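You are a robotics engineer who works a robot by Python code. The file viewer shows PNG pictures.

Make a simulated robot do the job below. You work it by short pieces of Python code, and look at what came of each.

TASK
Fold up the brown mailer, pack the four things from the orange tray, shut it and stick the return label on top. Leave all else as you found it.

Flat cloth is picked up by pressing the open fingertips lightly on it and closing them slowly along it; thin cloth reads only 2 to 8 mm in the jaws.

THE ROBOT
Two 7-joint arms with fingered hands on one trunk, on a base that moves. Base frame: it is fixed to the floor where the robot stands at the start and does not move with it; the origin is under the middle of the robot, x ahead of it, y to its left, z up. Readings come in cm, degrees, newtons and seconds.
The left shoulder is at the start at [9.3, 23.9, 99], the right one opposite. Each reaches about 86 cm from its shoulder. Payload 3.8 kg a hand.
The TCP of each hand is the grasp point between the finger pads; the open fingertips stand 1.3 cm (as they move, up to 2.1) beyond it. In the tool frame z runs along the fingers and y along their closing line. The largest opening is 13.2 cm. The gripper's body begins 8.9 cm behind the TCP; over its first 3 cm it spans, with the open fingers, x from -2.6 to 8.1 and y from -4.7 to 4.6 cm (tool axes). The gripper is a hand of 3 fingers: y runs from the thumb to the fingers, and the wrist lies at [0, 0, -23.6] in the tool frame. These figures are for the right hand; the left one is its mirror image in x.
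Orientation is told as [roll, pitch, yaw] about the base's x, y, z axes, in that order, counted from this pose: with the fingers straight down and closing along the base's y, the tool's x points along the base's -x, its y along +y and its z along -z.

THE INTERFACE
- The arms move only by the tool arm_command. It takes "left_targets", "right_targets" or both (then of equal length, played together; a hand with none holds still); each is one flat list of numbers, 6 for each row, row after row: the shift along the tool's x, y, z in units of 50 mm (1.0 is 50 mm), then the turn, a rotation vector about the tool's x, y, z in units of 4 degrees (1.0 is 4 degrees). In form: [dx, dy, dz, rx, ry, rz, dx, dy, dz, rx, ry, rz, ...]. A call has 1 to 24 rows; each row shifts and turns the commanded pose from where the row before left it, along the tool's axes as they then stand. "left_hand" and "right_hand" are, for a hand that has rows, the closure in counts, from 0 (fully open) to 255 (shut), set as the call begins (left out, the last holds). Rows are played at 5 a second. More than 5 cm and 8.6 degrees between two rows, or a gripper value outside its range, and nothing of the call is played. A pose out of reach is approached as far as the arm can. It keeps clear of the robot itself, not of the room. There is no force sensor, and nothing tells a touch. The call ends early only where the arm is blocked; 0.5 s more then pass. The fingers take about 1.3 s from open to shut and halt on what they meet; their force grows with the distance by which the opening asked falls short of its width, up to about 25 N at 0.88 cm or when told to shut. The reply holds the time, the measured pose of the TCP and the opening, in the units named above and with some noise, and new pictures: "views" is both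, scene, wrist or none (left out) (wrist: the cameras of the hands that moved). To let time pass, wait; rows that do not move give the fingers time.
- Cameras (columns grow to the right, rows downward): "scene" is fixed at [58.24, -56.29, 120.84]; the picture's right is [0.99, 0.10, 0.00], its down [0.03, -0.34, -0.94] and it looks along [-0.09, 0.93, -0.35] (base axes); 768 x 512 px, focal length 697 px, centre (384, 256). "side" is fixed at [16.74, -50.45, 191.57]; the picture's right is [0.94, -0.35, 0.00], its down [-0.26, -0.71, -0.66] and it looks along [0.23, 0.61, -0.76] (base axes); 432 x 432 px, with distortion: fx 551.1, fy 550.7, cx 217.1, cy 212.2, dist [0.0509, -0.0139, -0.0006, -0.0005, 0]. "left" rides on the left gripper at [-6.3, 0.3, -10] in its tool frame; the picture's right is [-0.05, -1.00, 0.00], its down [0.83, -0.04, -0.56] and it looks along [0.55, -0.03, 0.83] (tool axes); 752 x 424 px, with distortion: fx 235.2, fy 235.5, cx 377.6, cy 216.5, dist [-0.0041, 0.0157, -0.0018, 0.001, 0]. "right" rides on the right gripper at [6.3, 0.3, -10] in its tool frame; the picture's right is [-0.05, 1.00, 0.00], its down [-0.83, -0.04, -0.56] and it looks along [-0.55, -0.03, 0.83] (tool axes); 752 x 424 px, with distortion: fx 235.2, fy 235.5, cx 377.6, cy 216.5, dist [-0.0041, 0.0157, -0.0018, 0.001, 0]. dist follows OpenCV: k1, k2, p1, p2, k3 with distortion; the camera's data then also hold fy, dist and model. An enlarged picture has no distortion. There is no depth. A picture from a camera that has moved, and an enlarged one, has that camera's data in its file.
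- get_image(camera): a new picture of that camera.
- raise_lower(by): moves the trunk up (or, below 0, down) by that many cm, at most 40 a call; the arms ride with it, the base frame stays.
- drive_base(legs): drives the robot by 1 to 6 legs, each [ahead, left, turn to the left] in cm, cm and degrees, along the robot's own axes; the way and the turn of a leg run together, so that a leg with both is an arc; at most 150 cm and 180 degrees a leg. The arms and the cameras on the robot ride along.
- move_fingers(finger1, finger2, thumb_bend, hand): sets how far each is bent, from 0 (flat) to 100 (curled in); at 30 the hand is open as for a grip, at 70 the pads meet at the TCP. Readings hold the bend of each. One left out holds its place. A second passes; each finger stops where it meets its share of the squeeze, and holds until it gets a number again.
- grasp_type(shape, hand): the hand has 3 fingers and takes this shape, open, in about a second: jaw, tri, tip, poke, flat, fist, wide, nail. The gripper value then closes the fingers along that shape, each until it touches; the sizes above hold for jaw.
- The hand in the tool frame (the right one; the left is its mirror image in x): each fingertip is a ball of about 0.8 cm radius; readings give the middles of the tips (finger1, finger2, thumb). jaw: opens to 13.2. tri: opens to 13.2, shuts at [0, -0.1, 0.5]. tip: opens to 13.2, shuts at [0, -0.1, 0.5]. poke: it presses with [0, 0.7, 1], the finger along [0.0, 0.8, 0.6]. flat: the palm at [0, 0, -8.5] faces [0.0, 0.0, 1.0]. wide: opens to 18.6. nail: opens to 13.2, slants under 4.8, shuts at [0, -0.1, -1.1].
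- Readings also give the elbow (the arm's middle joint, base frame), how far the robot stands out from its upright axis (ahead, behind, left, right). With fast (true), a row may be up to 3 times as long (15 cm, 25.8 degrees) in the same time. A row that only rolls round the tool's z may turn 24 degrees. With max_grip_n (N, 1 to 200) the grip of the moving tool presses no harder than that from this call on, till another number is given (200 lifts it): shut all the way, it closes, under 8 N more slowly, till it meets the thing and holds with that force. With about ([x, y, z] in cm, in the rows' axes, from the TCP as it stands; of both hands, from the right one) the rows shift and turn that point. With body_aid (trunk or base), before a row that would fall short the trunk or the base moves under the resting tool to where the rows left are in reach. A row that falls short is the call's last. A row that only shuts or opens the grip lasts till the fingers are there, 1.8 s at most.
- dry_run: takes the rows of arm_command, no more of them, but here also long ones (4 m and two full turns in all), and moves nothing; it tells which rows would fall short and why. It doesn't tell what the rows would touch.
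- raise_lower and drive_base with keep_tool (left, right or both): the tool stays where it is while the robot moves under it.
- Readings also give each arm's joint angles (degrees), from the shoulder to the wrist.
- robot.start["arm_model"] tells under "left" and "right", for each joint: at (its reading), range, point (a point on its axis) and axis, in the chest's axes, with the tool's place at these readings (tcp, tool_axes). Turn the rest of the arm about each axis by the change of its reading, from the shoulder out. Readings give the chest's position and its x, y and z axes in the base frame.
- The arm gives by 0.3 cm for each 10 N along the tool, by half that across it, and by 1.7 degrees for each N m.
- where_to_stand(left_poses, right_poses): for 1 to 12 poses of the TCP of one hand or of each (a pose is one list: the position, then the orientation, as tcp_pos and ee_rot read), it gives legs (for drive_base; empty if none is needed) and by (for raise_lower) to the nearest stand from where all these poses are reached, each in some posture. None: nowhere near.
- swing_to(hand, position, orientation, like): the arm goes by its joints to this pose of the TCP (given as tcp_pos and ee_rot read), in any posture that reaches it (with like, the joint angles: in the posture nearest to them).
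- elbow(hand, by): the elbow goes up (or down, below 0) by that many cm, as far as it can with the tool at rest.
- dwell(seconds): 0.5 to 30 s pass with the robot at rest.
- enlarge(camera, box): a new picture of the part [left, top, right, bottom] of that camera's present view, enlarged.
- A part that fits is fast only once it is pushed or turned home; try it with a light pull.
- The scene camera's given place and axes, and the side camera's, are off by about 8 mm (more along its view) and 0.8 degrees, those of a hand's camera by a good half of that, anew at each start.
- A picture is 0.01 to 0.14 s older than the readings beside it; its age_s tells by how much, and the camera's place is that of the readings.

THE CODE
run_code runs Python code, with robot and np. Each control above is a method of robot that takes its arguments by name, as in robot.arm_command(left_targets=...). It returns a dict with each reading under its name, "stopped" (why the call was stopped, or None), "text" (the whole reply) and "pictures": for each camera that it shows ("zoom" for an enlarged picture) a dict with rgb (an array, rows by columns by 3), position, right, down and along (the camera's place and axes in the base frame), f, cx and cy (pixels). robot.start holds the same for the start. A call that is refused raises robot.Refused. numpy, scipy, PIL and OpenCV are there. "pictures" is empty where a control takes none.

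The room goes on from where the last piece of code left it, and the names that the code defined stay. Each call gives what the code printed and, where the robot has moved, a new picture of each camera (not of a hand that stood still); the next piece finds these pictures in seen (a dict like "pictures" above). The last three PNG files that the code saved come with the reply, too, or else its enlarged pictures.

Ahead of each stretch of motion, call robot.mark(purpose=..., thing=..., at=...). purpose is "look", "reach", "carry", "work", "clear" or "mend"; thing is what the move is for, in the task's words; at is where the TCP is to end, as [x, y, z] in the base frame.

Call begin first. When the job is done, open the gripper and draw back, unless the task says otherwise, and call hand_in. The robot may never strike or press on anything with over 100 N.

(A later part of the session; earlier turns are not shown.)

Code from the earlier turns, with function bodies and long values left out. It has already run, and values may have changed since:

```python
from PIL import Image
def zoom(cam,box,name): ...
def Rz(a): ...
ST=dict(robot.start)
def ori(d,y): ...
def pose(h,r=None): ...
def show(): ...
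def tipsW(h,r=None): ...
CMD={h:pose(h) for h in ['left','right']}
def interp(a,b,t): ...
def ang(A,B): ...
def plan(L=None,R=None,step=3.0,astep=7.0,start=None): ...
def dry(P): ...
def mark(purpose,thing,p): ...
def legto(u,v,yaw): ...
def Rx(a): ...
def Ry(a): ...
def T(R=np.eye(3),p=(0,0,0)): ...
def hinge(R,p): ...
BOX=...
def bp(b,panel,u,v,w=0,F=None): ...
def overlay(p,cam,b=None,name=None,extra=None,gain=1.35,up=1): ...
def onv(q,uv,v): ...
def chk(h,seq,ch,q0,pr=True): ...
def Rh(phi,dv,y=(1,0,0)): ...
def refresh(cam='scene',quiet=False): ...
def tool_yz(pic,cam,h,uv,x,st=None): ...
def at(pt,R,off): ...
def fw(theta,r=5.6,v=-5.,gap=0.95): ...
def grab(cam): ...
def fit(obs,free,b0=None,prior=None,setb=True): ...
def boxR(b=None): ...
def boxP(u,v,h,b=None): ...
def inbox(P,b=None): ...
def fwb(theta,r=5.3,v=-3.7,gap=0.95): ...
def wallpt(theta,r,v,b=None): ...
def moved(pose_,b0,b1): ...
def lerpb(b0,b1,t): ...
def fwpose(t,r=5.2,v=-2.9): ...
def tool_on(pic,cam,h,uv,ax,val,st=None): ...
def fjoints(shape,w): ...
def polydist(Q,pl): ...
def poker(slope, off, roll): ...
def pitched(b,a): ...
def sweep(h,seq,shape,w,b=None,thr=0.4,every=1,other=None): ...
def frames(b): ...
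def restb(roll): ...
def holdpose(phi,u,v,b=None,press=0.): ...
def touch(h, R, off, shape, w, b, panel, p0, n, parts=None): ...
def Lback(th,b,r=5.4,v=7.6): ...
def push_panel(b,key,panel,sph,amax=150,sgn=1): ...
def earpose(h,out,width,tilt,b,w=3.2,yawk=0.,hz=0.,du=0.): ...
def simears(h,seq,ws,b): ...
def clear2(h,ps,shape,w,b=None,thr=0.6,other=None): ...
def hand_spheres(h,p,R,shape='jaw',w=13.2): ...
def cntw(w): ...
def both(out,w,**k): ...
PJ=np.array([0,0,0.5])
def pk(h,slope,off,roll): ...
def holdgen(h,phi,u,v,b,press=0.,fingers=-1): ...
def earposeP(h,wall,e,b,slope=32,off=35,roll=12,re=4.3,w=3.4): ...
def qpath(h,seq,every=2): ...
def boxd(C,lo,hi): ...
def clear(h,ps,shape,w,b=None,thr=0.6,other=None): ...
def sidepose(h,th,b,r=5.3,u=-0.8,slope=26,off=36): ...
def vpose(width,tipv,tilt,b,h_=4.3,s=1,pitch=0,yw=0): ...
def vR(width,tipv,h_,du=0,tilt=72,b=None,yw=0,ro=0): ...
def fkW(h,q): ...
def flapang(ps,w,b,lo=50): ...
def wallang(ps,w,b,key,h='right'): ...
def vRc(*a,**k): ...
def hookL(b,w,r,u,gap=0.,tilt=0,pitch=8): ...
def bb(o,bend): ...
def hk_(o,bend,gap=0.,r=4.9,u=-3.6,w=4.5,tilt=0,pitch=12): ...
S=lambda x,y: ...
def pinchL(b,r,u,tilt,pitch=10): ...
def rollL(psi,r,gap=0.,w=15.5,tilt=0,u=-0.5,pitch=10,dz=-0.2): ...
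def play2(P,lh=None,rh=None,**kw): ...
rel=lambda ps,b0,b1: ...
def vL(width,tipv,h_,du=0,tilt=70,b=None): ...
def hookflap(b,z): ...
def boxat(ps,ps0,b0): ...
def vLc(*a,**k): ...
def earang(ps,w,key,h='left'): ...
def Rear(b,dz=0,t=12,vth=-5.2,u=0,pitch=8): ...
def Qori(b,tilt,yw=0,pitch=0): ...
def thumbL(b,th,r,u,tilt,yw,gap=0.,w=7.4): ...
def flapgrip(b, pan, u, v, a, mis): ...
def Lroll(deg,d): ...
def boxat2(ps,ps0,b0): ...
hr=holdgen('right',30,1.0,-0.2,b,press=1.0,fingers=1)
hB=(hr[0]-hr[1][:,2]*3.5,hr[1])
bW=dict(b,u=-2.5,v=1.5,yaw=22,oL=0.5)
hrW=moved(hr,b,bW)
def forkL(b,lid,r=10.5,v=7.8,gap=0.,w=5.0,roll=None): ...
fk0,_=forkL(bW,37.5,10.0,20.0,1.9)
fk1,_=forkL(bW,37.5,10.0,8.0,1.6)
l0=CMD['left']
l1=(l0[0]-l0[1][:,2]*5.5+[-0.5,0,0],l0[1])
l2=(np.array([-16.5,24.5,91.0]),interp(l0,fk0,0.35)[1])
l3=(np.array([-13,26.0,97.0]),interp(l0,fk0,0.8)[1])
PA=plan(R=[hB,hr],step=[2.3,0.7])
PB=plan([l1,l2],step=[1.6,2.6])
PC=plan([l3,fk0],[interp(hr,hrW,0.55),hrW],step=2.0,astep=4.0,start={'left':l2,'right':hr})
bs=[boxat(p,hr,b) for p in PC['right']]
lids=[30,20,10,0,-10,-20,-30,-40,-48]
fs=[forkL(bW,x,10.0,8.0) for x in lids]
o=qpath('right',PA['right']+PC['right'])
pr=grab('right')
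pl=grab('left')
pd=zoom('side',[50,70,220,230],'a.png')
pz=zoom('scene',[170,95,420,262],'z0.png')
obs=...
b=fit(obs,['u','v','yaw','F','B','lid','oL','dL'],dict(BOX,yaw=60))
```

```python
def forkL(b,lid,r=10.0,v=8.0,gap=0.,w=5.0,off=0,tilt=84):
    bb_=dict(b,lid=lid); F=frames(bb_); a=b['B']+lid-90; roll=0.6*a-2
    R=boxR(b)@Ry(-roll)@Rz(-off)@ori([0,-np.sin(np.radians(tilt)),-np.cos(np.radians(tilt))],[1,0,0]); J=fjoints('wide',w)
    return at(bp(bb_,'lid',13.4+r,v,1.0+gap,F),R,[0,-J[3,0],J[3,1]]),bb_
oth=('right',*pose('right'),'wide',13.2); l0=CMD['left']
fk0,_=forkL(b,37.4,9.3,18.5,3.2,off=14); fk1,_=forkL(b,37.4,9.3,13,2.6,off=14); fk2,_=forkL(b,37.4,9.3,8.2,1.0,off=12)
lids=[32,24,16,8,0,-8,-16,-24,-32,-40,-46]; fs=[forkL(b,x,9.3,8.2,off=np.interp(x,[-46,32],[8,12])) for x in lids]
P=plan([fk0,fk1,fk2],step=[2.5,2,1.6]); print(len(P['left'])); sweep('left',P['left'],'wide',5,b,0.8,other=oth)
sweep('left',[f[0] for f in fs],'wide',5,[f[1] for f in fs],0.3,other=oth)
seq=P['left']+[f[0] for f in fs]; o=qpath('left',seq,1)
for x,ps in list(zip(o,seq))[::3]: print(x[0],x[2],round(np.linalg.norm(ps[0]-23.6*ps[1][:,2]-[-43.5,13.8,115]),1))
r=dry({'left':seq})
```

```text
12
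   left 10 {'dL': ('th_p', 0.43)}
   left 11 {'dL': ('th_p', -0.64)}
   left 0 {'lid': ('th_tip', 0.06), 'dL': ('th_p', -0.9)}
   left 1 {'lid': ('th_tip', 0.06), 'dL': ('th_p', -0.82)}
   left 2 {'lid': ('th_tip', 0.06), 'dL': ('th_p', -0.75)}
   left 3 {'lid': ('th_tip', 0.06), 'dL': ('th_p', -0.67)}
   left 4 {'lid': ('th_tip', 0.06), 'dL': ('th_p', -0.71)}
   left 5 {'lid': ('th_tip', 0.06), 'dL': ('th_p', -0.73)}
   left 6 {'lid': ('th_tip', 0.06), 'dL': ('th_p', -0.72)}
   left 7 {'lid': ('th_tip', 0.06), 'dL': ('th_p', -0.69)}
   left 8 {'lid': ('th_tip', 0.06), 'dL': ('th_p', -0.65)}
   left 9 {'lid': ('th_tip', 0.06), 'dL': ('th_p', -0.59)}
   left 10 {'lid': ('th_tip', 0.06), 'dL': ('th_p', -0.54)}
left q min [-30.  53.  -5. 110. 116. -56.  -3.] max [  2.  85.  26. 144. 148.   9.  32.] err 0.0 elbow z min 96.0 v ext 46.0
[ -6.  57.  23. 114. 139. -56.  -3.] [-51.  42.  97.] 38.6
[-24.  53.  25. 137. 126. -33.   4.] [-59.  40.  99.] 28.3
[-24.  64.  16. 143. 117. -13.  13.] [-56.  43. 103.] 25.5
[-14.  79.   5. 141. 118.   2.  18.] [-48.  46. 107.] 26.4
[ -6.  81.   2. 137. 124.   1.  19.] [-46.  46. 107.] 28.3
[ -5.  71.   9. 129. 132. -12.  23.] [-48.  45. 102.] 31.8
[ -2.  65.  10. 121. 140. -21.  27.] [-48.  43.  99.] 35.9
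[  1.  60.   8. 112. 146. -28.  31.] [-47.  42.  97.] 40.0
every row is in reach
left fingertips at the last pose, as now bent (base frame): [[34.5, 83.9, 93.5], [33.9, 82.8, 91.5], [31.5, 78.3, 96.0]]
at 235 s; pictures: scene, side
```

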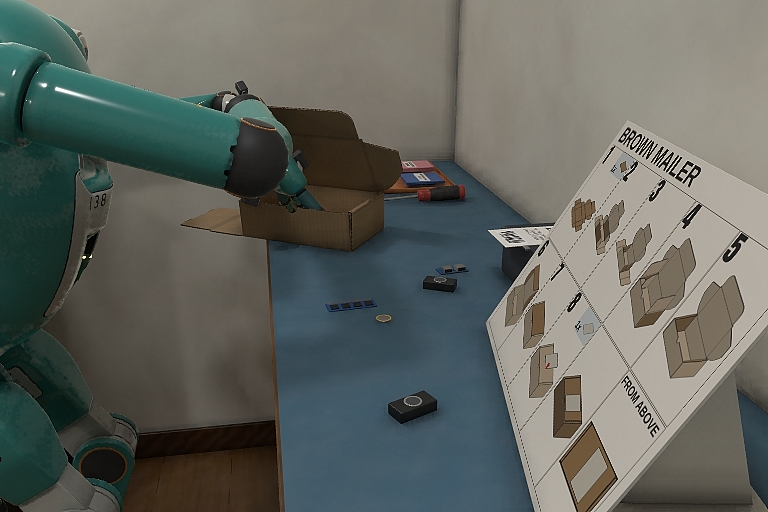

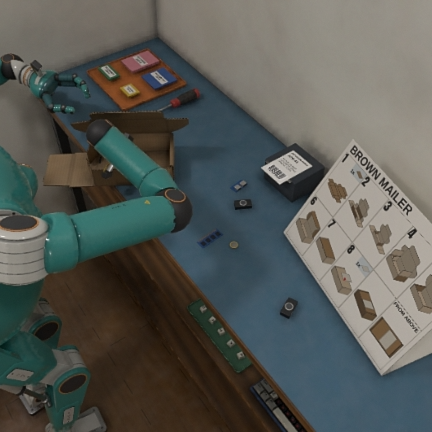

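```python
fk0,_=forkL(b,37.4,9.3,18.5,3.4,off=18); fk1,_=forkL(b,37.4,9.3,13,2.9,off=18); fk2,_=forkL(b,37.4,9.3,8.2,1.1,off=17)
fs=[forkL(b,x,9.3,8.2,off=np.interp(x,[-46,32],[7,16])) for x in lids]
P=plan([fk0,fk1,fk2],step=[2.5,2,1.6]); sweep('left',P['left'][:-1],'wide',5,b,0.3,other=oth)
mark('mend','brown mailer: bend the lid back upright',fs[-1][0][0])
play2(P,quiet=True); play2(plan([f[0] for f in fs[:7]],step=0.9)); e1=pose('left')[0]-CMD['left'][0]
pz=zoom('scene',[170,75,440,262],'z0.png'); overlay(pz,'scene',fs[6][1],name='z0.png',gain=1.6); pd=zoom('side',[50,50,220,230],'a.png'); overlay(pd,'side',fs[6][1],name='a.png',up=2)
```

```text
left 10 {'dL': ('th_p', 0.07)}
left p [-1.97 17.86 97.67] z [ 0.71 -0.7  -0.05] y [ 0.67  0.7  -0.23] w 4.95 q [ -1.  62.  11. 120. 136. -24.  31.] elb [-47.  43.  98.]
right p [-1.71  1.89 83.64] z [ 0.46  0.23 -0.86] y [-0.39  0.92  0.04] w 13.12 q [ 89.  22. -72. 102.  43. -82. -14.] elb [-12. -33. 103.]
 err left [-0.02 -0.08  0.47] 0.5
at 241 s; pictures: scene, left, side, z0.png, a.png
```

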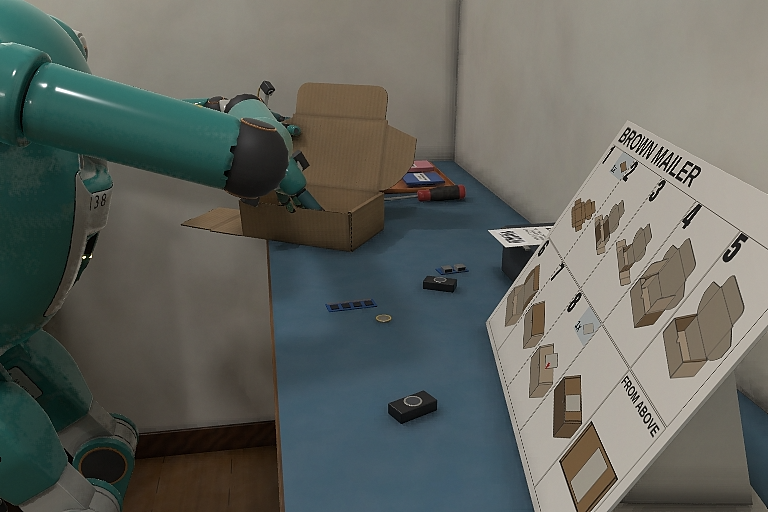

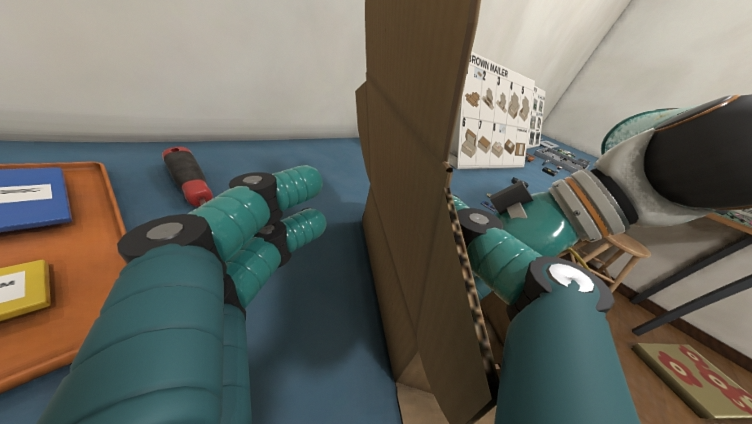

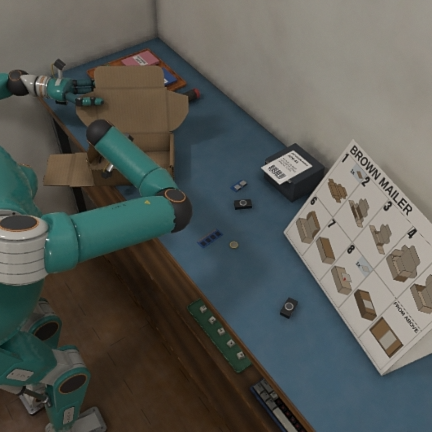

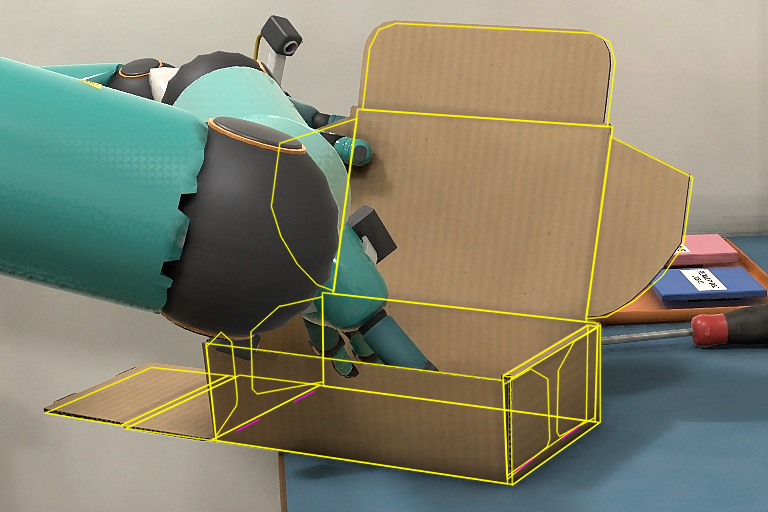

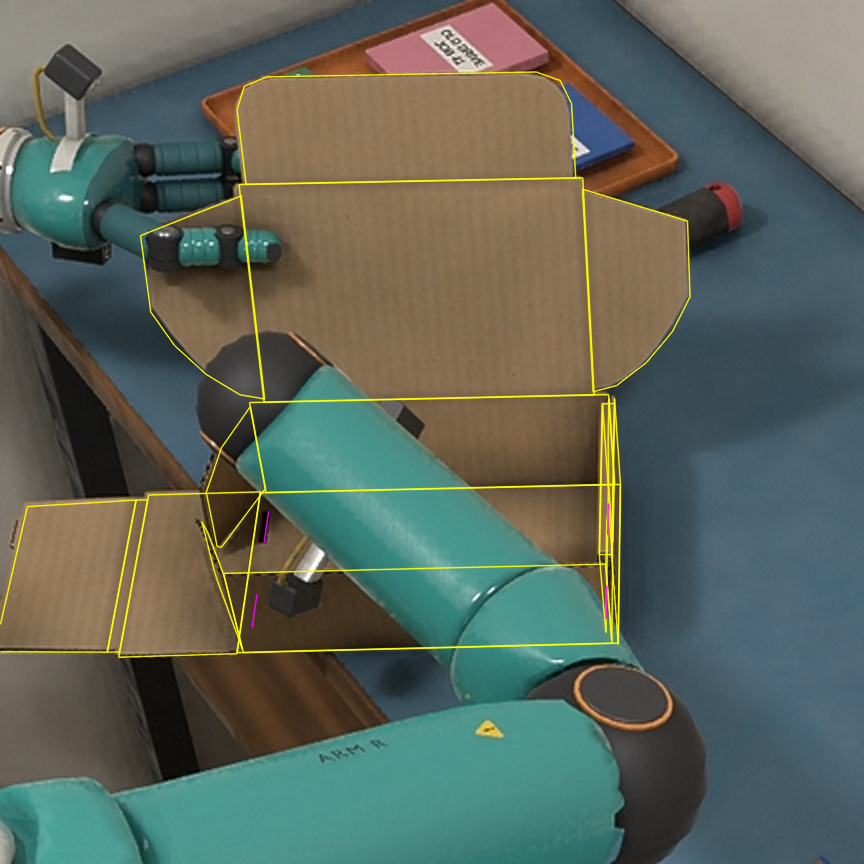

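```python
play2(plan([f[0] for f in fs[7:9]],step=0.8)); e=pose('left')[0]-CMD['left'][0]; n_=frames(fs[8][1])['lid'][:3,2]; print('normal err',e@n_-e1@n_)
if (e-e1)@n_<0.22:
    play2(plan([f[0] for f in fs[9:]],step=0.8)); e=pose('left')[0]-CMD['left'][0]; print('normal err',(e-e1)@n_)
pz=zoom('scene',[170,75,440,262],'z0.png'); overlay(pz,'scene',fs[-1][1],name='z0.png',gain=1.6); pd=zoom('side',[50,50,220,230],'a.png'); overlay(pd,'side',fs[-1][1],name='a.png',up=2)
```

```text
left p [-0.74 19.93 96.14] z [ 0.73 -0.68 -0.03] y [ 0.62  0.68 -0.39] w 5.13 q [  1.  60.  10. 115. 139. -27.  34.] elb [-47.  42.  97.]
right p [-1.71  1.85 83.65] z [ 0.46  0.23 -0.86] y [-0.39  0.92  0.04] w 13.19 q [ 89.  22. -72. 102.  42. -82. -14.] elb [-12. -33. 104.]
 err left [0.08 0.04 0.45] 0.4
normal err -0.1406925631015588
left p [ 0.06 21.08 94.27] z [ 0.74 -0.67 -0.03] y [ 0.57  0.64 -0.52] w 5.12 q [  2.  57.  10. 111. 140. -30.  39.] elb [-47.  41.  95.]
right p [-1.72  1.87 83.64] z [ 0.46  0.23 -0.86] y [-0.39  0.92  0.04] w 13.11 q [ 89.  22. -72. 102.  42. -82. -14.] elb [-12. -33. 104.]
 err left [ 0.09 -0.19  0.39] 0.6
normal err -0.021906268850530868
at 243 s; pictures: scene, left, side, z0.png, a.png
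```

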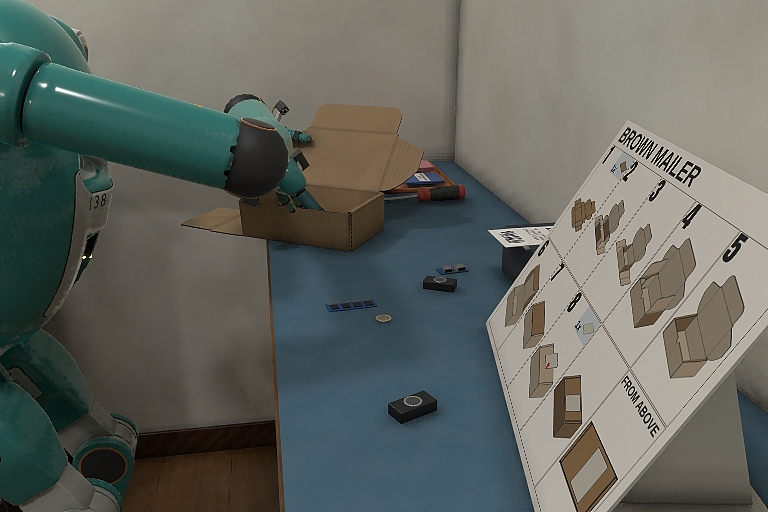

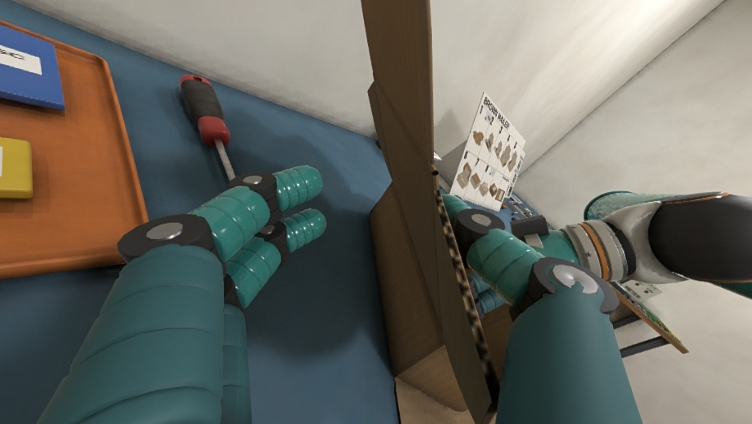

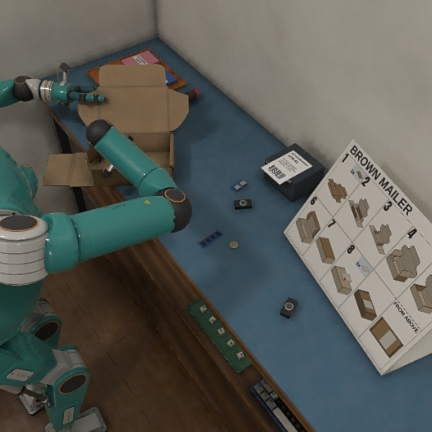

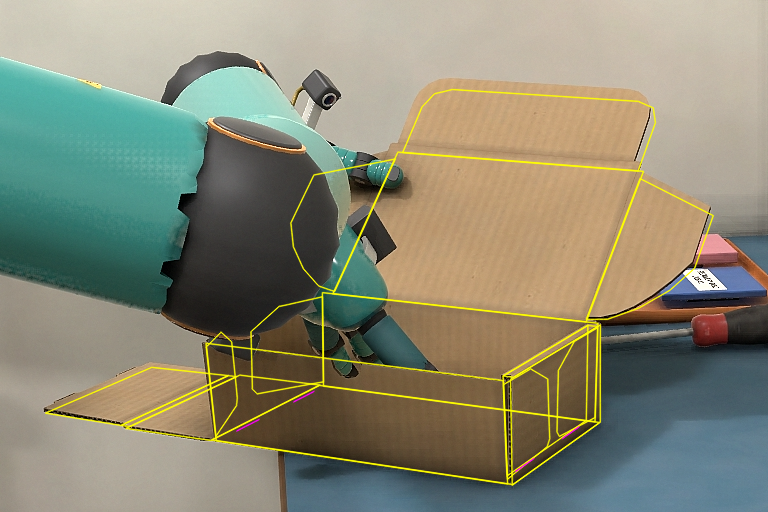

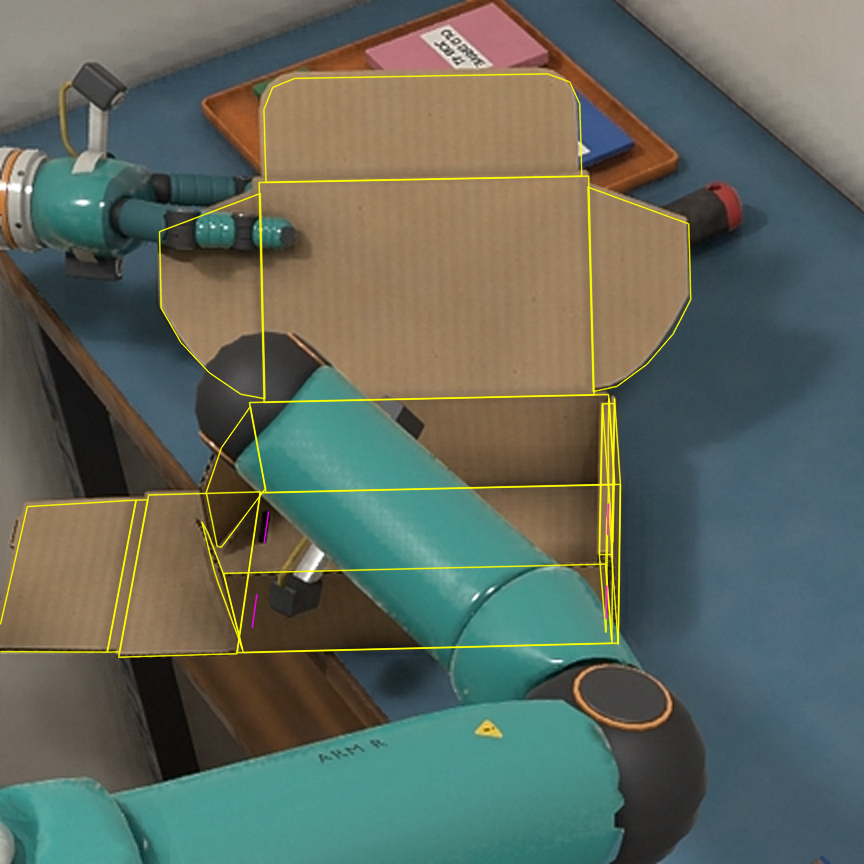

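```python
back=[forkL(b,x,9.3,8.0,off=np.interp(x,[-46,32],[7,12])-2,tilt=86)[0] for x in (-32,-18,-6,4)]
play2(plan(back,step=1.3))
pl=grab('left'); pz=zoom('scene',[170,75,440,262],'z0.png'); overlay(pz,'scene',dict(b,lid=0),name='z0.png',gain=1.6); pd=zoom('side',[50,50,220,230],'a.png'); overlay(pd,'side',dict(b,lid=0),name='a.png',up=2)
```

```text
left p [-3.6  15.15 98.56] z [ 0.75 -0.66 -0.06] y [ 0.66  0.75 -0.03] w 5.04 q [ -4.  65.  10. 130. 122. -13.  32.] elb [-48.  44. 100.]
right p [-1.7   1.82 83.65] z [ 0.46  0.23 -0.86] y [-0.38  0.92  0.04] w 13.15 q [ 89.  22. -72. 102.  43. -82. -14.] elb [-12. -33. 104.]
 err left [ 0.01 -0.11  0.46] 0.6
at 246 s; pictures: scene, left, side, z0.png, a.png
```

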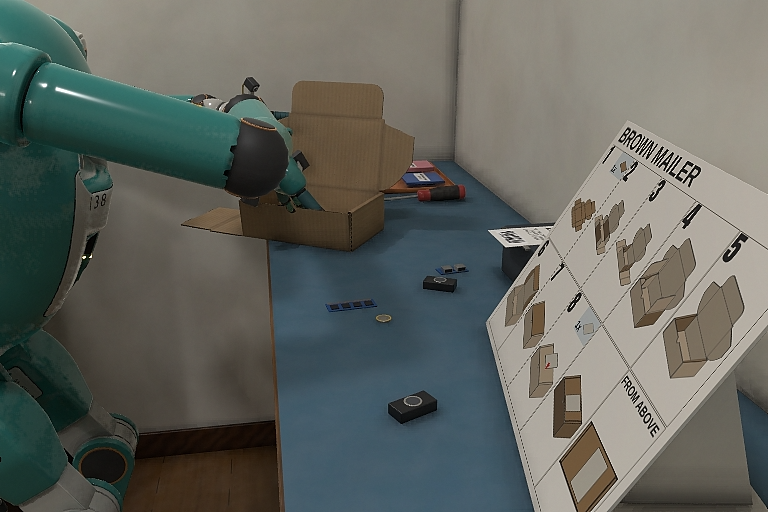

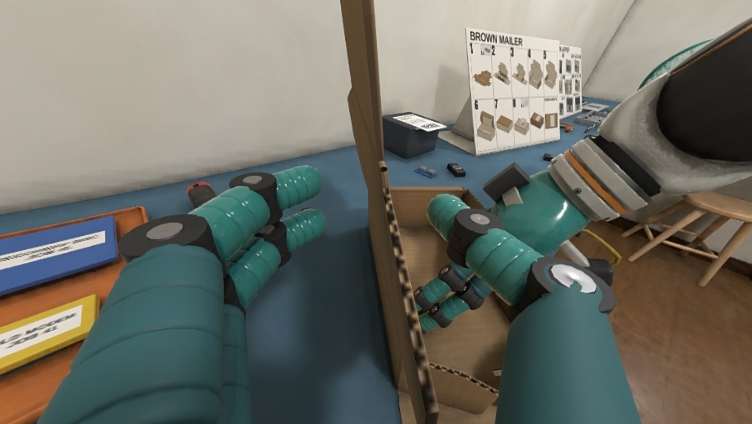

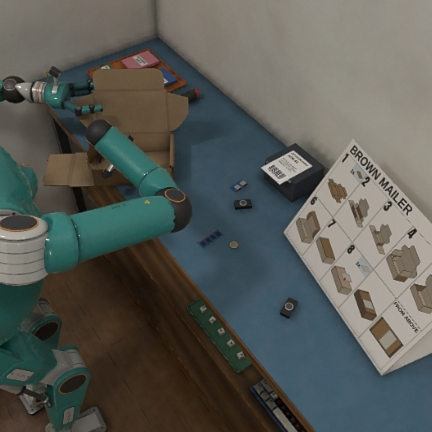

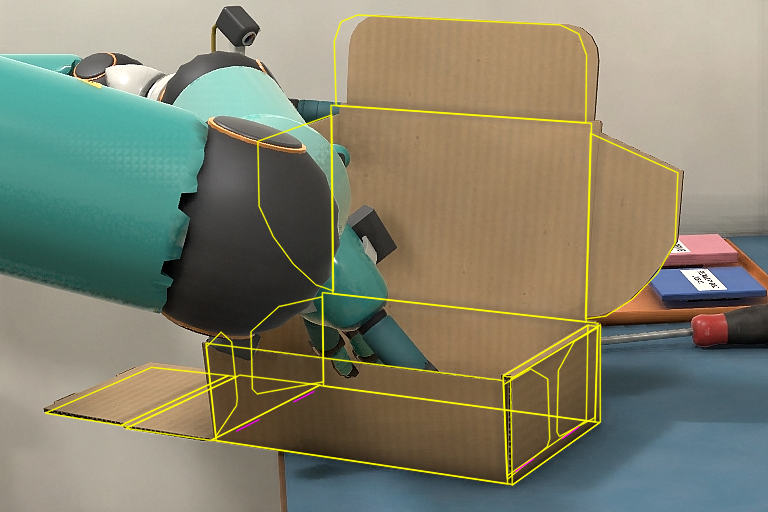

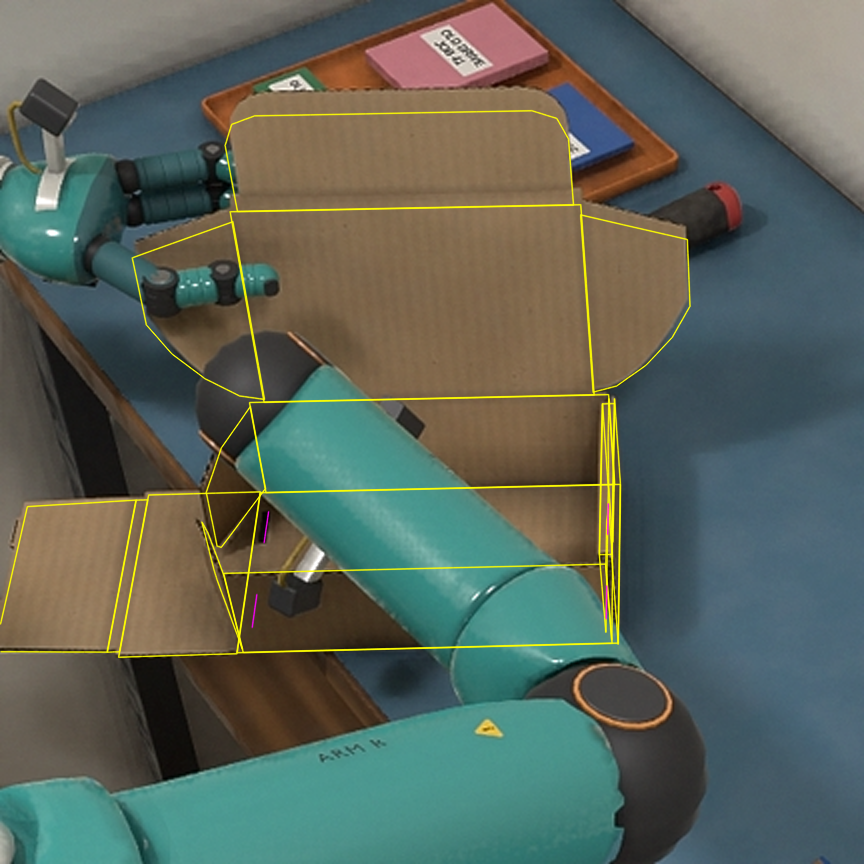

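```python
obs=[(pl,'left','lid',(26.35,9.65,0),(383,165)),(pl,'left','dL',(23.55,15.5,0),(433,409)),(pd,'side','lid',(26.35,-9.65,0),S(581,189)),(pd,'side','dL',(23.55,15.5,0),S(135,241)),(pd,'side','dR',(23.55,-15.5,0),S(688,225)),(pz,'scene','lid',(26.35,-9.65,0),(601,122))]
b=fit(obs,['lid','dL'],dict(BOX,lid=-8))
F=frames(b); Rl=ori(-F['lid'][:3,1]*np.sin(np.radians(86))-F['lid'][:3,0]*np.cos(np.radians(86)),-F['lid'][:3,2]); lp=at(bp(b,'lid',13.4+9.6,7.9),Rl,PJ); lp=(lp[0]-[0,0,0.35],lp[1])
print(lp[0],CMD['left'][0],ang(lp[1],CMD['left'][1]),clear('left',lp,'wide',4.5,b,1.5))
bW=dict(b,u=-2.7,v=1.5,yaw=20); lW=moved(lp,b,bW)
r0=CMD['right']; r1=(r0[0]+[0.3,0.3,1.3],r0[1]); r2=(r0[0]+[-1.2,0.6,5.0],r0[1]); rH=Rear(bW,10.5); r3=(r0[0]+[-2.5,0.8,9.5],interp(r0,rH,0.3)[1]); rP=Rear(bW,2.6)
PA=plan(R=[r1,r2,r3],step=[0.7,1.8,2.3]); sweep('right',PA['right'],'wide',13.2,b,0.8,other=('left',*lp,'wide',0.3))
up_=np.array([0,0,0.5])
PB=plan([(interp(lp,lW,0.15)[0]+up_,interp(lp,lW,0.15)[1]),(moved(lp,b,lerpb(b,bW,0.55))[0]+up_,interp(lp,lW,0.55)[1]),(lW[0]+up_*0.8,lW[1]),lW],[interp(r3,rH,0.2),interp(r3,rH,0.6),rH,rH],step=1.2,astep=3.5,start={'left':lp,'right':r3}); print(len(PB['left']))
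bs=[boxat(p,lp,b) for p in PB['left']]; sweep('right',PB['right'],'wide',18.5,bs,2.0,other=[('left',*p,'wide',0.3) for p in PB['left']])
PC=plan(R=[rP],step=2.2,start={'right':rH}); sweep('right',PC['right'],'wide',18.5,bW,1.5,other=('left',*lW,'wide',0.3))
o=qpath('left',[lp]+PB['left']); print(o[0],o[-1]); o=qpath('right',PA['right']+PB['right']+PC['right']); print(o[-1])
```

```text
{'lid': np.float64(-7.82), 'dL': np.float64(-2.02)} res cm [0.02 0.15 0.04 0.08 0.18 0.06]
[-4.09 15.13 97.96] [-3.61 15.26 98.1 ] 12.845882030345358 {}
   right 0 {'base': ('th_tip', -0.44), 'F': ('th_m', -0.28), 'table': ('th_tip', -0.13)}
   right 1 {'base': ('th_tip', 0.21), 'F': ('th_m', -0.04), 'table': ('th_tip', 0.52)}
   right 2 {'F': ('th_m', -0.15)}
   right 3 {'F': ('th_m', 0.26)}
   right 4 {'F': ('th_d', 0.2)}
   right 5 {'F': ('th_d', 0.64)}
13
   right 0 {'other': ('f2_d', 1.27)}
   right 1 {'other': ('f2_d', 1.1)}
   right 2 {'other': ('f2_d', 0.95)}
   right 3 {'other': ('f2_d', 0.82)}
   right 4 {'other': ('f2_d', 0.62)}
   right 5 {'other': ('f2_d', 0.48)}
   right 6 {'other': ('f2_d', 0.46)}
   right 7 {'other': ('f2_d', 0.41)}
   right 8 {'other': ('f2_d', 0.55)}
   right 9 {'other': ('f2_d', 0.87)}
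   right 10 {'other': ('f2_d', 1.33)}
   right 11 {'other': ('f2_d', 1.9)}
   right 12 {'other': ('f2_d', 1.9)}
   right 0 {'other': ('f2_m', 2.17)}
   right 1 {'other': ('f2_m', 2.55)}
left q min [ -8.  61.  -6.  95. 131. -56.  24.] max [ 31.  74.   6. 135. 141.   7.  35.] err 0.0 elbow z min 97.0 v ext 45.0
(array([ -8.,  74.,   4., 135., 131.,   7.,  35.]), np.float64(0.0), array([-48.,  45., 104.]), array([-24.,  28., 100.])) (array([ 31.,  61.,  -6.,  95., 141., -56.,  24.]), np.float64(0.0), array([-34.,  41.,  97.]), array([ -5.,  35., 100.]))
right q min [ 89.  13. -72.  82.  43. -93. -26.] max [100.  21. -55. 104.  74. -82. -13.] err 0.0 elbow z min 104.0 v ext 33.0
(array([ 93.,  13., -61.,  82.,  69., -86., -26.]), np.float64(0.0), array([-12., -28., 105.]), array([ -6.,   1., 109.]))
at 246 s; pictures: none, as the robot has not moved
```

```python
sc=grab('scene'); sd=grab('side'); pl=grab('left'); pr=grab('right')
a=overlay(sc,'scene',BOX,None,up=1.5); b_=overlay(sd,'side',BOX,None,up=2)
Image.fromarray(a).save('a.png'); Image.fromarray(b_).save('b.png')
Image.fromarray(np.vstack([overlay(pl,'left',BOX),overlay(pr,'right',BOX)])).save('c.png')
show()
print('lp',lp[0],inbox(lp[0])); print(lp[1].round(2))
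for nm,P in (('PA',PA),('PB',PB),('PC',PC)):
    print(nm,{h:len(P[h]) for h in P},{h:P[h][-1][0].round(1) for h in P})
print(bW)
```

```text
left p [-3.6  15.15 98.56] z [ 0.75 -0.66 -0.06] y [ 0.66  0.75 -0.03] w 5.04 q [ -4.  65.  10. 130. 122. -13.  32.] elb [-48.  44. 100.]
right p [-1.7   1.82 83.65] z [ 0.46  0.23 -0.86] y [-0.38  0.92  0.04] w 13.15 q [ 89.  22. -72. 102.  43. -82. -14.] elb [-12. -33. 104.]
lp [-4.09 15.13 97.96] [ 9.19  8.4  15.76]
[[-0.17  0.53  0.83]
 [-0.14  0.82 -0.56]
 [-0.98 -0.21 -0.07]]
PA {'right': 8} {'right': array([-4. ,  2.5, 92.3])}
PB {'left': 13, 'right': 13} {'left': array([ 3.1, 12.5, 98. ]), 'right': array([-4.2,  6.4, 94.2])}
PC {'right': 4} {'right': array([-4.2,  6.4, 86.3])}
{'u': -2.7, 'v': 1.5, 'yaw': 20, 'z': 82.2, 'pitch': 0, 'F': np.float64(86.99058098404453), 'B': np.float64(85.82672584733439), 'lid': np.float64(-7.823108648377766), 'tuck': np.float64(2.1782220235221947), 'eFL': 70, 'eFR': 90, 'eBL': 70, 'eBR': 90, 'dL': np.float64(-2.0162652602034403), 'dR': np.float64(-6.177661801789228), 'oL': np.float64(-0.37529521301502505), 'oR': 90, 'bL': 0.0, 'bR': 90, 'iL': 0.0, 'iR': 90, 'roll': 0}
at 246 s; pictures: a.png, b.png, c.png
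```

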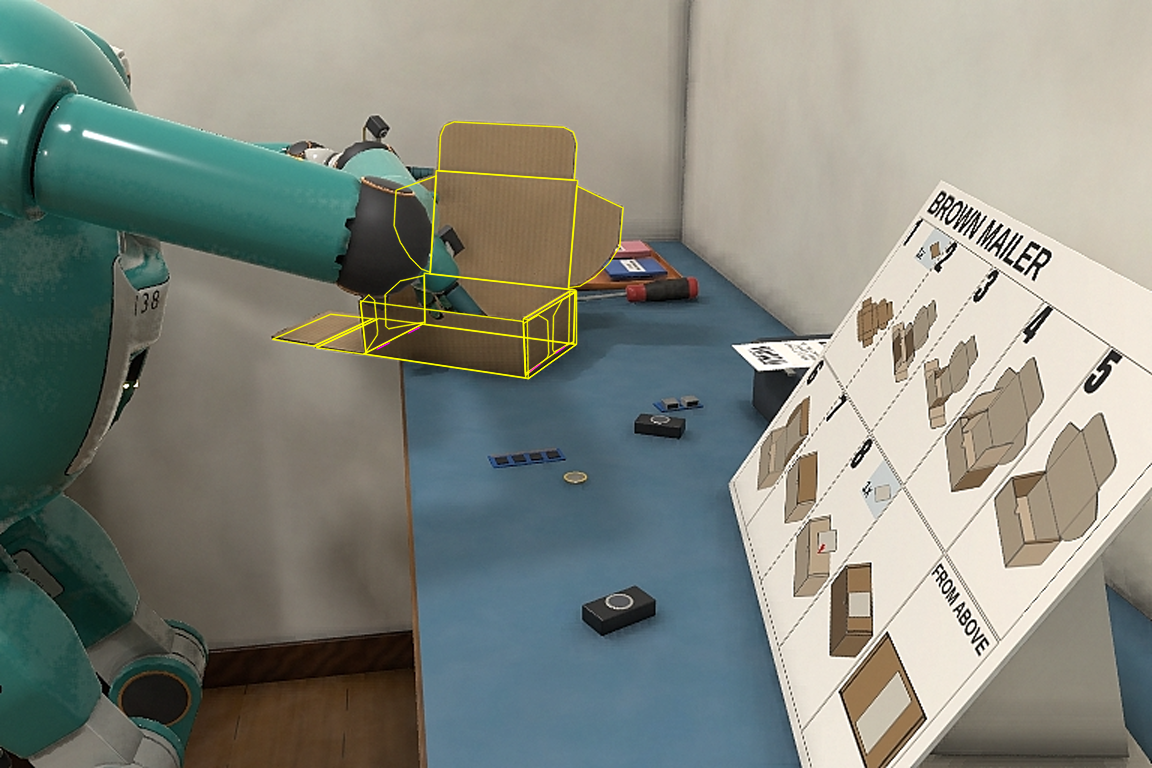

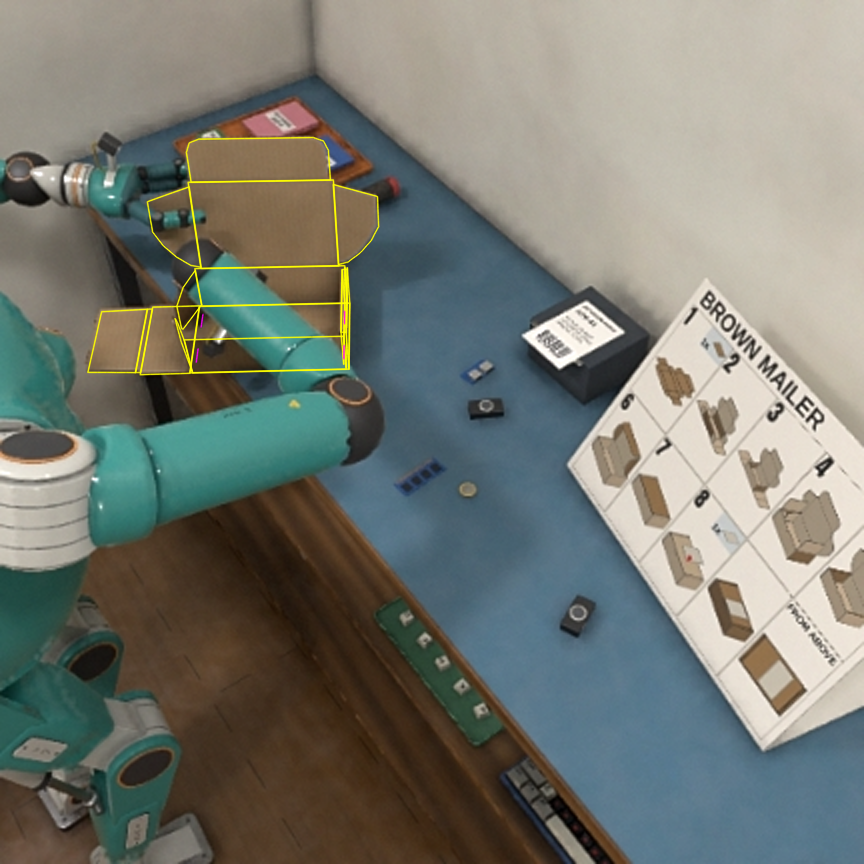

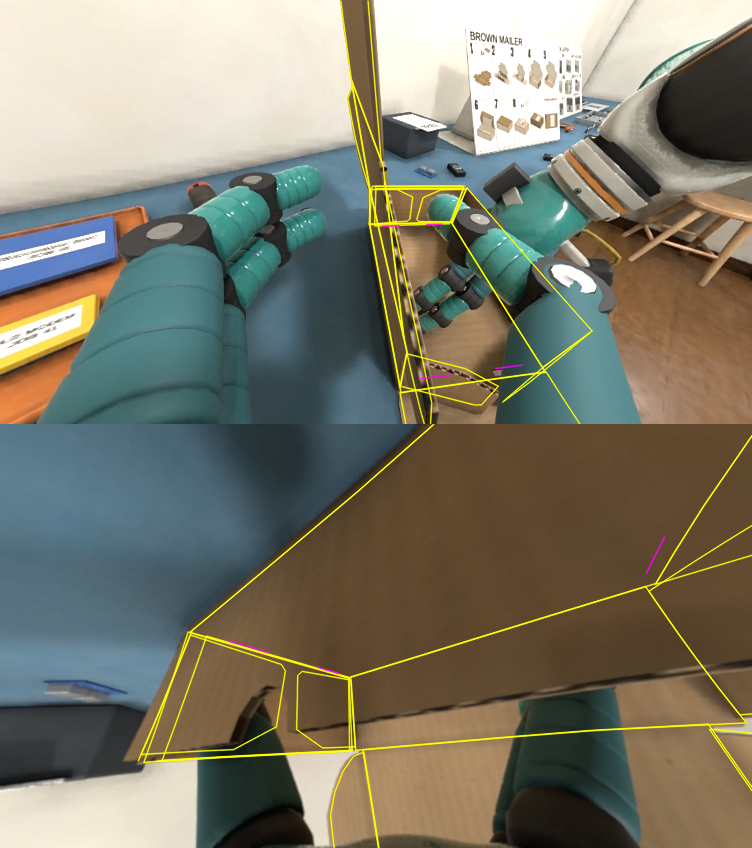

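```python
b=dict(BOX)
print('r1..',[ (x[0].round(1),inbox(x[0]).round(1)) for x in (r1,r2,r3)])
print('PA'); sweep('right',PA['right'],'wide',13.2,b,other=('left',lp[0],lp[1],'wide',0.3))
bs=[boxat(x,lp,b) for x in PB['left']]
for w in (9,13.2,18.5):
    print('PB w',w); sweep('right',PB['right'],'wide',w,bs,thr=1.5,other=[('left',x[0],x[1],'wide',0.3) for x in PB['left']])
print('PC'); sweep('right',PC['right'],'wide',18.5,bW,thr=1.0,other=('left',lW[0],lW[1],'wide',0.3))
print('Rear0',clear('right',Rear(bW,-0.9),'wide',18.5,bW,1.0,('left',lW[0],lW[1],'wide',0.3)))
qpath('left',PB['left']); qpath('right',PA['right']+PB['right']+PC['right'])
print([round(x['yaw'],1) for x in bs])
```

```text
r1.. [(array([-1.2,  2. , 84.1]), array([-0.3, -1.2,  1.9])), (array([-2.7,  2.3, 87.8]), array([-0.8,  0.2,  5.6])), (array([-4. ,  2.5, 92.3]), array([-1.4,  1.4, 10.1]))]
PA
   right 0 {'base': ('th_tip', -0.44), 'F': ('th_m', -0.28), 'table': ('th_tip', -0.13)}
   right 1 {'base': ('th_tip', 0.21), 'F': ('th_m', -0.04)}
   right 2 {'F': ('th_m', -0.15)}
   right 3 {'F': ('th_m', 0.26)}
   right 4 {'F': ('th_d', 0.2)}
PB w 9
   right 7 {'other': ('f2_m', 2.94)}
   right 8 {'other': ('f2_m', 2.89)}
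   right 9 {'other': ('f2_m', 2.74)}
   right 10 {'other': ('f2_m', 2.67)}
   right 11 {'other': ('f2_m', 2.7)}
   right 12 {'other': ('f2_d', 2.53)}
PB w 13.2
   right 1 {'other': ('f2_d', 2.95)}
   right 2 {'other': ('f2_d', 2.71)}
   right 3 {'other': ('f2_d', 2.53)}
   right 4 {'other': ('f2_d', 2.43)}
   right 5 {'other': ('f2_d', 2.41)}
   right 6 {'other': ('f2_d', 2.44)}
   right 7 {'other': ('f2_d', 2.25)}
   right 8 {'other': ('f2_d', 2.02)}
   right 9 {'other': ('f2_d', 1.92)}
   right 10 {'other': ('f2_d', 1.97)}
   right 11 {'other': ('f2_d', 2.17)}
   right 12 {'other': ('f2_d', 2.0)}
PB w 18.5
   right 0 {'other': ('f2_d', 1.27)}
   right 1 {'other': ('f2_d', 1.1)}
   right 2 {'other': ('f2_d', 0.95)}
   right 3 {'other': ('f2_d', 0.82)}
   right 4 {'other': ('f2_d', 0.62)}
   right 5 {'other': ('f2_d', 0.48)}
   right 6 {'other': ('f2_d', 0.46)}
   right 7 {'other': ('f2_d', 0.41)}
   right 8 {'other': ('f2_d', 0.55)}
   right 9 {'other': ('f2_d', 0.87)}
   right 10 {'other': ('f2_d', 1.33)}
   right 11 {'other': ('f2_d', 1.9)}
   right 12 {'other': ('f2_d', 1.9)}
PC
   right 0 {'other': ('f2_m', 2.17)}
   right 1 {'other': ('f2_m', 2.55)}
Rear0 {'base': ('th_tip', -0.66), 'eBL': ('f2_d', -0.27), 'eFL': ('f1_d', -0.33), 'table': ('th_tip', -0.91)}
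left q min [ -6.  60.  -5.  95. 129. -56.  25.] max [ 31.  73.   6. 133. 140.   1.  38.] err 0.0 elbow z min 97.0 v ext 45.0
right q min [ 89.  13. -72.  82.  43. -93. -26.] max [100.  21. -55. 104.  74. -82. -13.] err 0.0 elbow z min 104.0 v ext 33.0
[np.float64(54.2), np.float64(51.4), np.float64(48.5), np.float64(45.5), np.float64(42.5), np.float64(39.6), np.float64(36.6), np.float64(33.3), np.float64(30.0), np.float64(26.7), np.float64(23.3), np.float64(20.0), np.float64(20.0)]
at 246 s; pictures: none, as the robot has not moved
```

```python
mark('reach','lid of the brown mailer',lp[0])
r=play2(plan([lp],None,step=0.6,astep=3),lh=cntw(1.3))
r=play2(plan([lp],None),lh=255)
print(ST['left_width'],ST['left_fingertips'])
```

```text
left p [-4.01 14.99 98.15] z [ 0.83 -0.56 -0.07] y [ 0.54  0.82 -0.21] w 1.27 q [ -8.  76.   4. 136. 127.   8.  40.] elb [-47.  46. 105.]
right p [-1.6   1.77 83.71] z [ 0.46  0.23 -0.86] y [-0.38  0.92  0.04] w 13.16 q [ 89.  22. -72. 102.  43. -82. -14.] elb [-12. -33. 104.]
 err left [ 0.08 -0.14  0.19] 0.4
left p [-4.02 14.94 98.12] z [ 0.83 -0.56 -0.07] y [ 0.54  0.82 -0.2 ] w 0.01 q [ -8.  76.   4. 136. 127.   8.  40.] elb [-47.  46. 105.]
right p [-1.6   1.78 83.69] z [ 0.46  0.22 -0.86] y [-0.38  0.92  0.03] w 13.17 q [ 89.  22. -72. 102.  42. -82. -14.] elb [-12. -33. 104.]
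 err left [ 0.07 -0.19  0.16] 0.4
0.01 [[-1.2, 0.78, 0.46], [1.2, 0.74, 0.55], [0.01, -0.72, 0.4]]
at 248 s; pictures: scene, left, side
```

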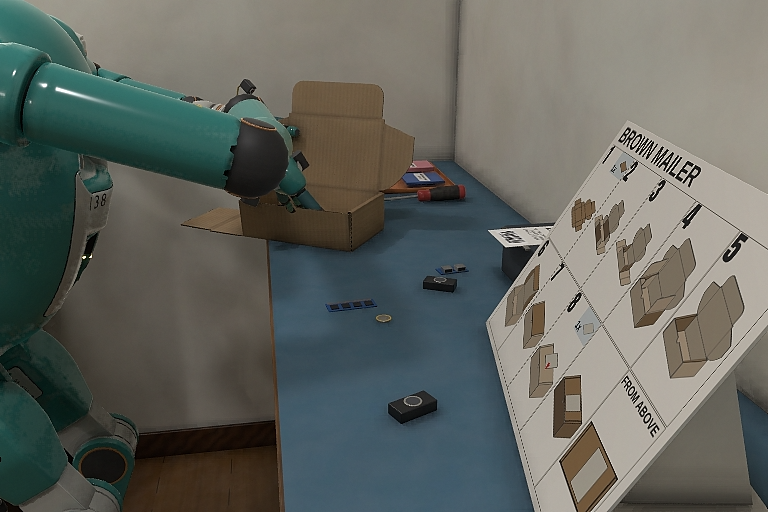

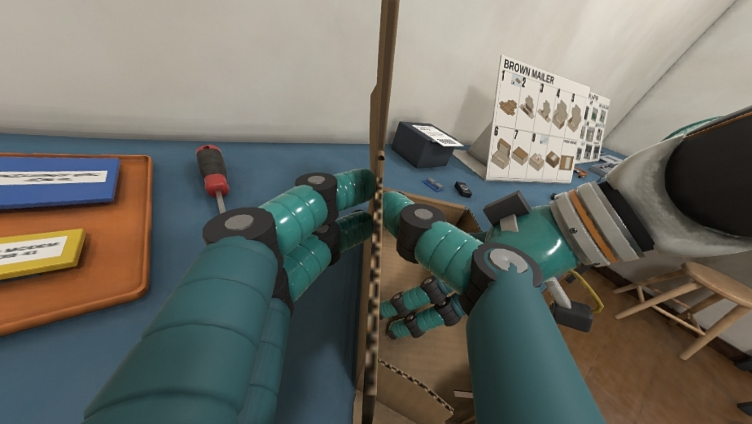

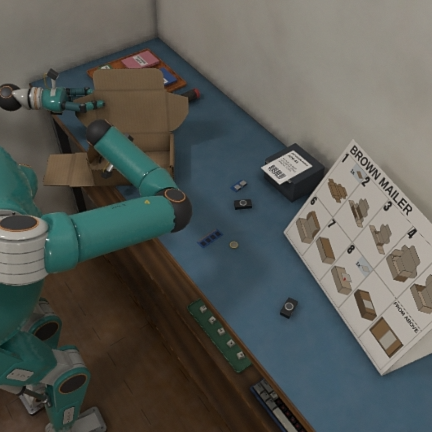

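```python
b=dict(BOX)
du=boxR(b)@[0.4,0,0]
PA2=plan(None,[(r1[0],r1[1]),(r2[0]+du,r2[1]),(r3[0]+du,r3[1])],step=[0.8,1.5,2.5])
sweep('right',PA2['right'],'wide',[12.8,12.2,11.5]+[11]*10,b,other=('left',lp[0],lp[1],'wide',0.3))
mark('clear','brown mailer',r3[0]+du)
r=play2(PA2,rh=cntw(11))
sc=grab('scene'); sd=grab('side')
overlay(sc,'scene',BOX,'a.png',up=1.5); overlay(sd,'side',BOX,'b.png',up=2)
```

```text
right 0 {'base': ('th_tip', -0.43), 'F': ('th_m', -0.25), 'table': ('th_tip', -0.12)}
   right 1 {'base': ('th_tip', 0.23), 'F': ('th_m', 0.03)}
   right 2 {'F': ('th_m', 0.1)}
left p [-3.98 14.97 98.13] z [ 0.82 -0.56 -0.07] y [ 0.54  0.82 -0.2 ] w 0.01 q [ -8.  76.   4. 136. 127.   8.  40.] elb [-48.  45. 105.]
right p [-4.1   2.68 92.31] z [ 0.35  0.23 -0.91] y [-0.37  0.93  0.09] w 10.98 q [ 96.  21. -62. 103.  58. -92. -15.] elb [-11. -32. 108.]
 err right [-0.32 -0.14 -0.  ] 0.5
at 250 s; pictures: scene, right, side, a.png, b.png
```

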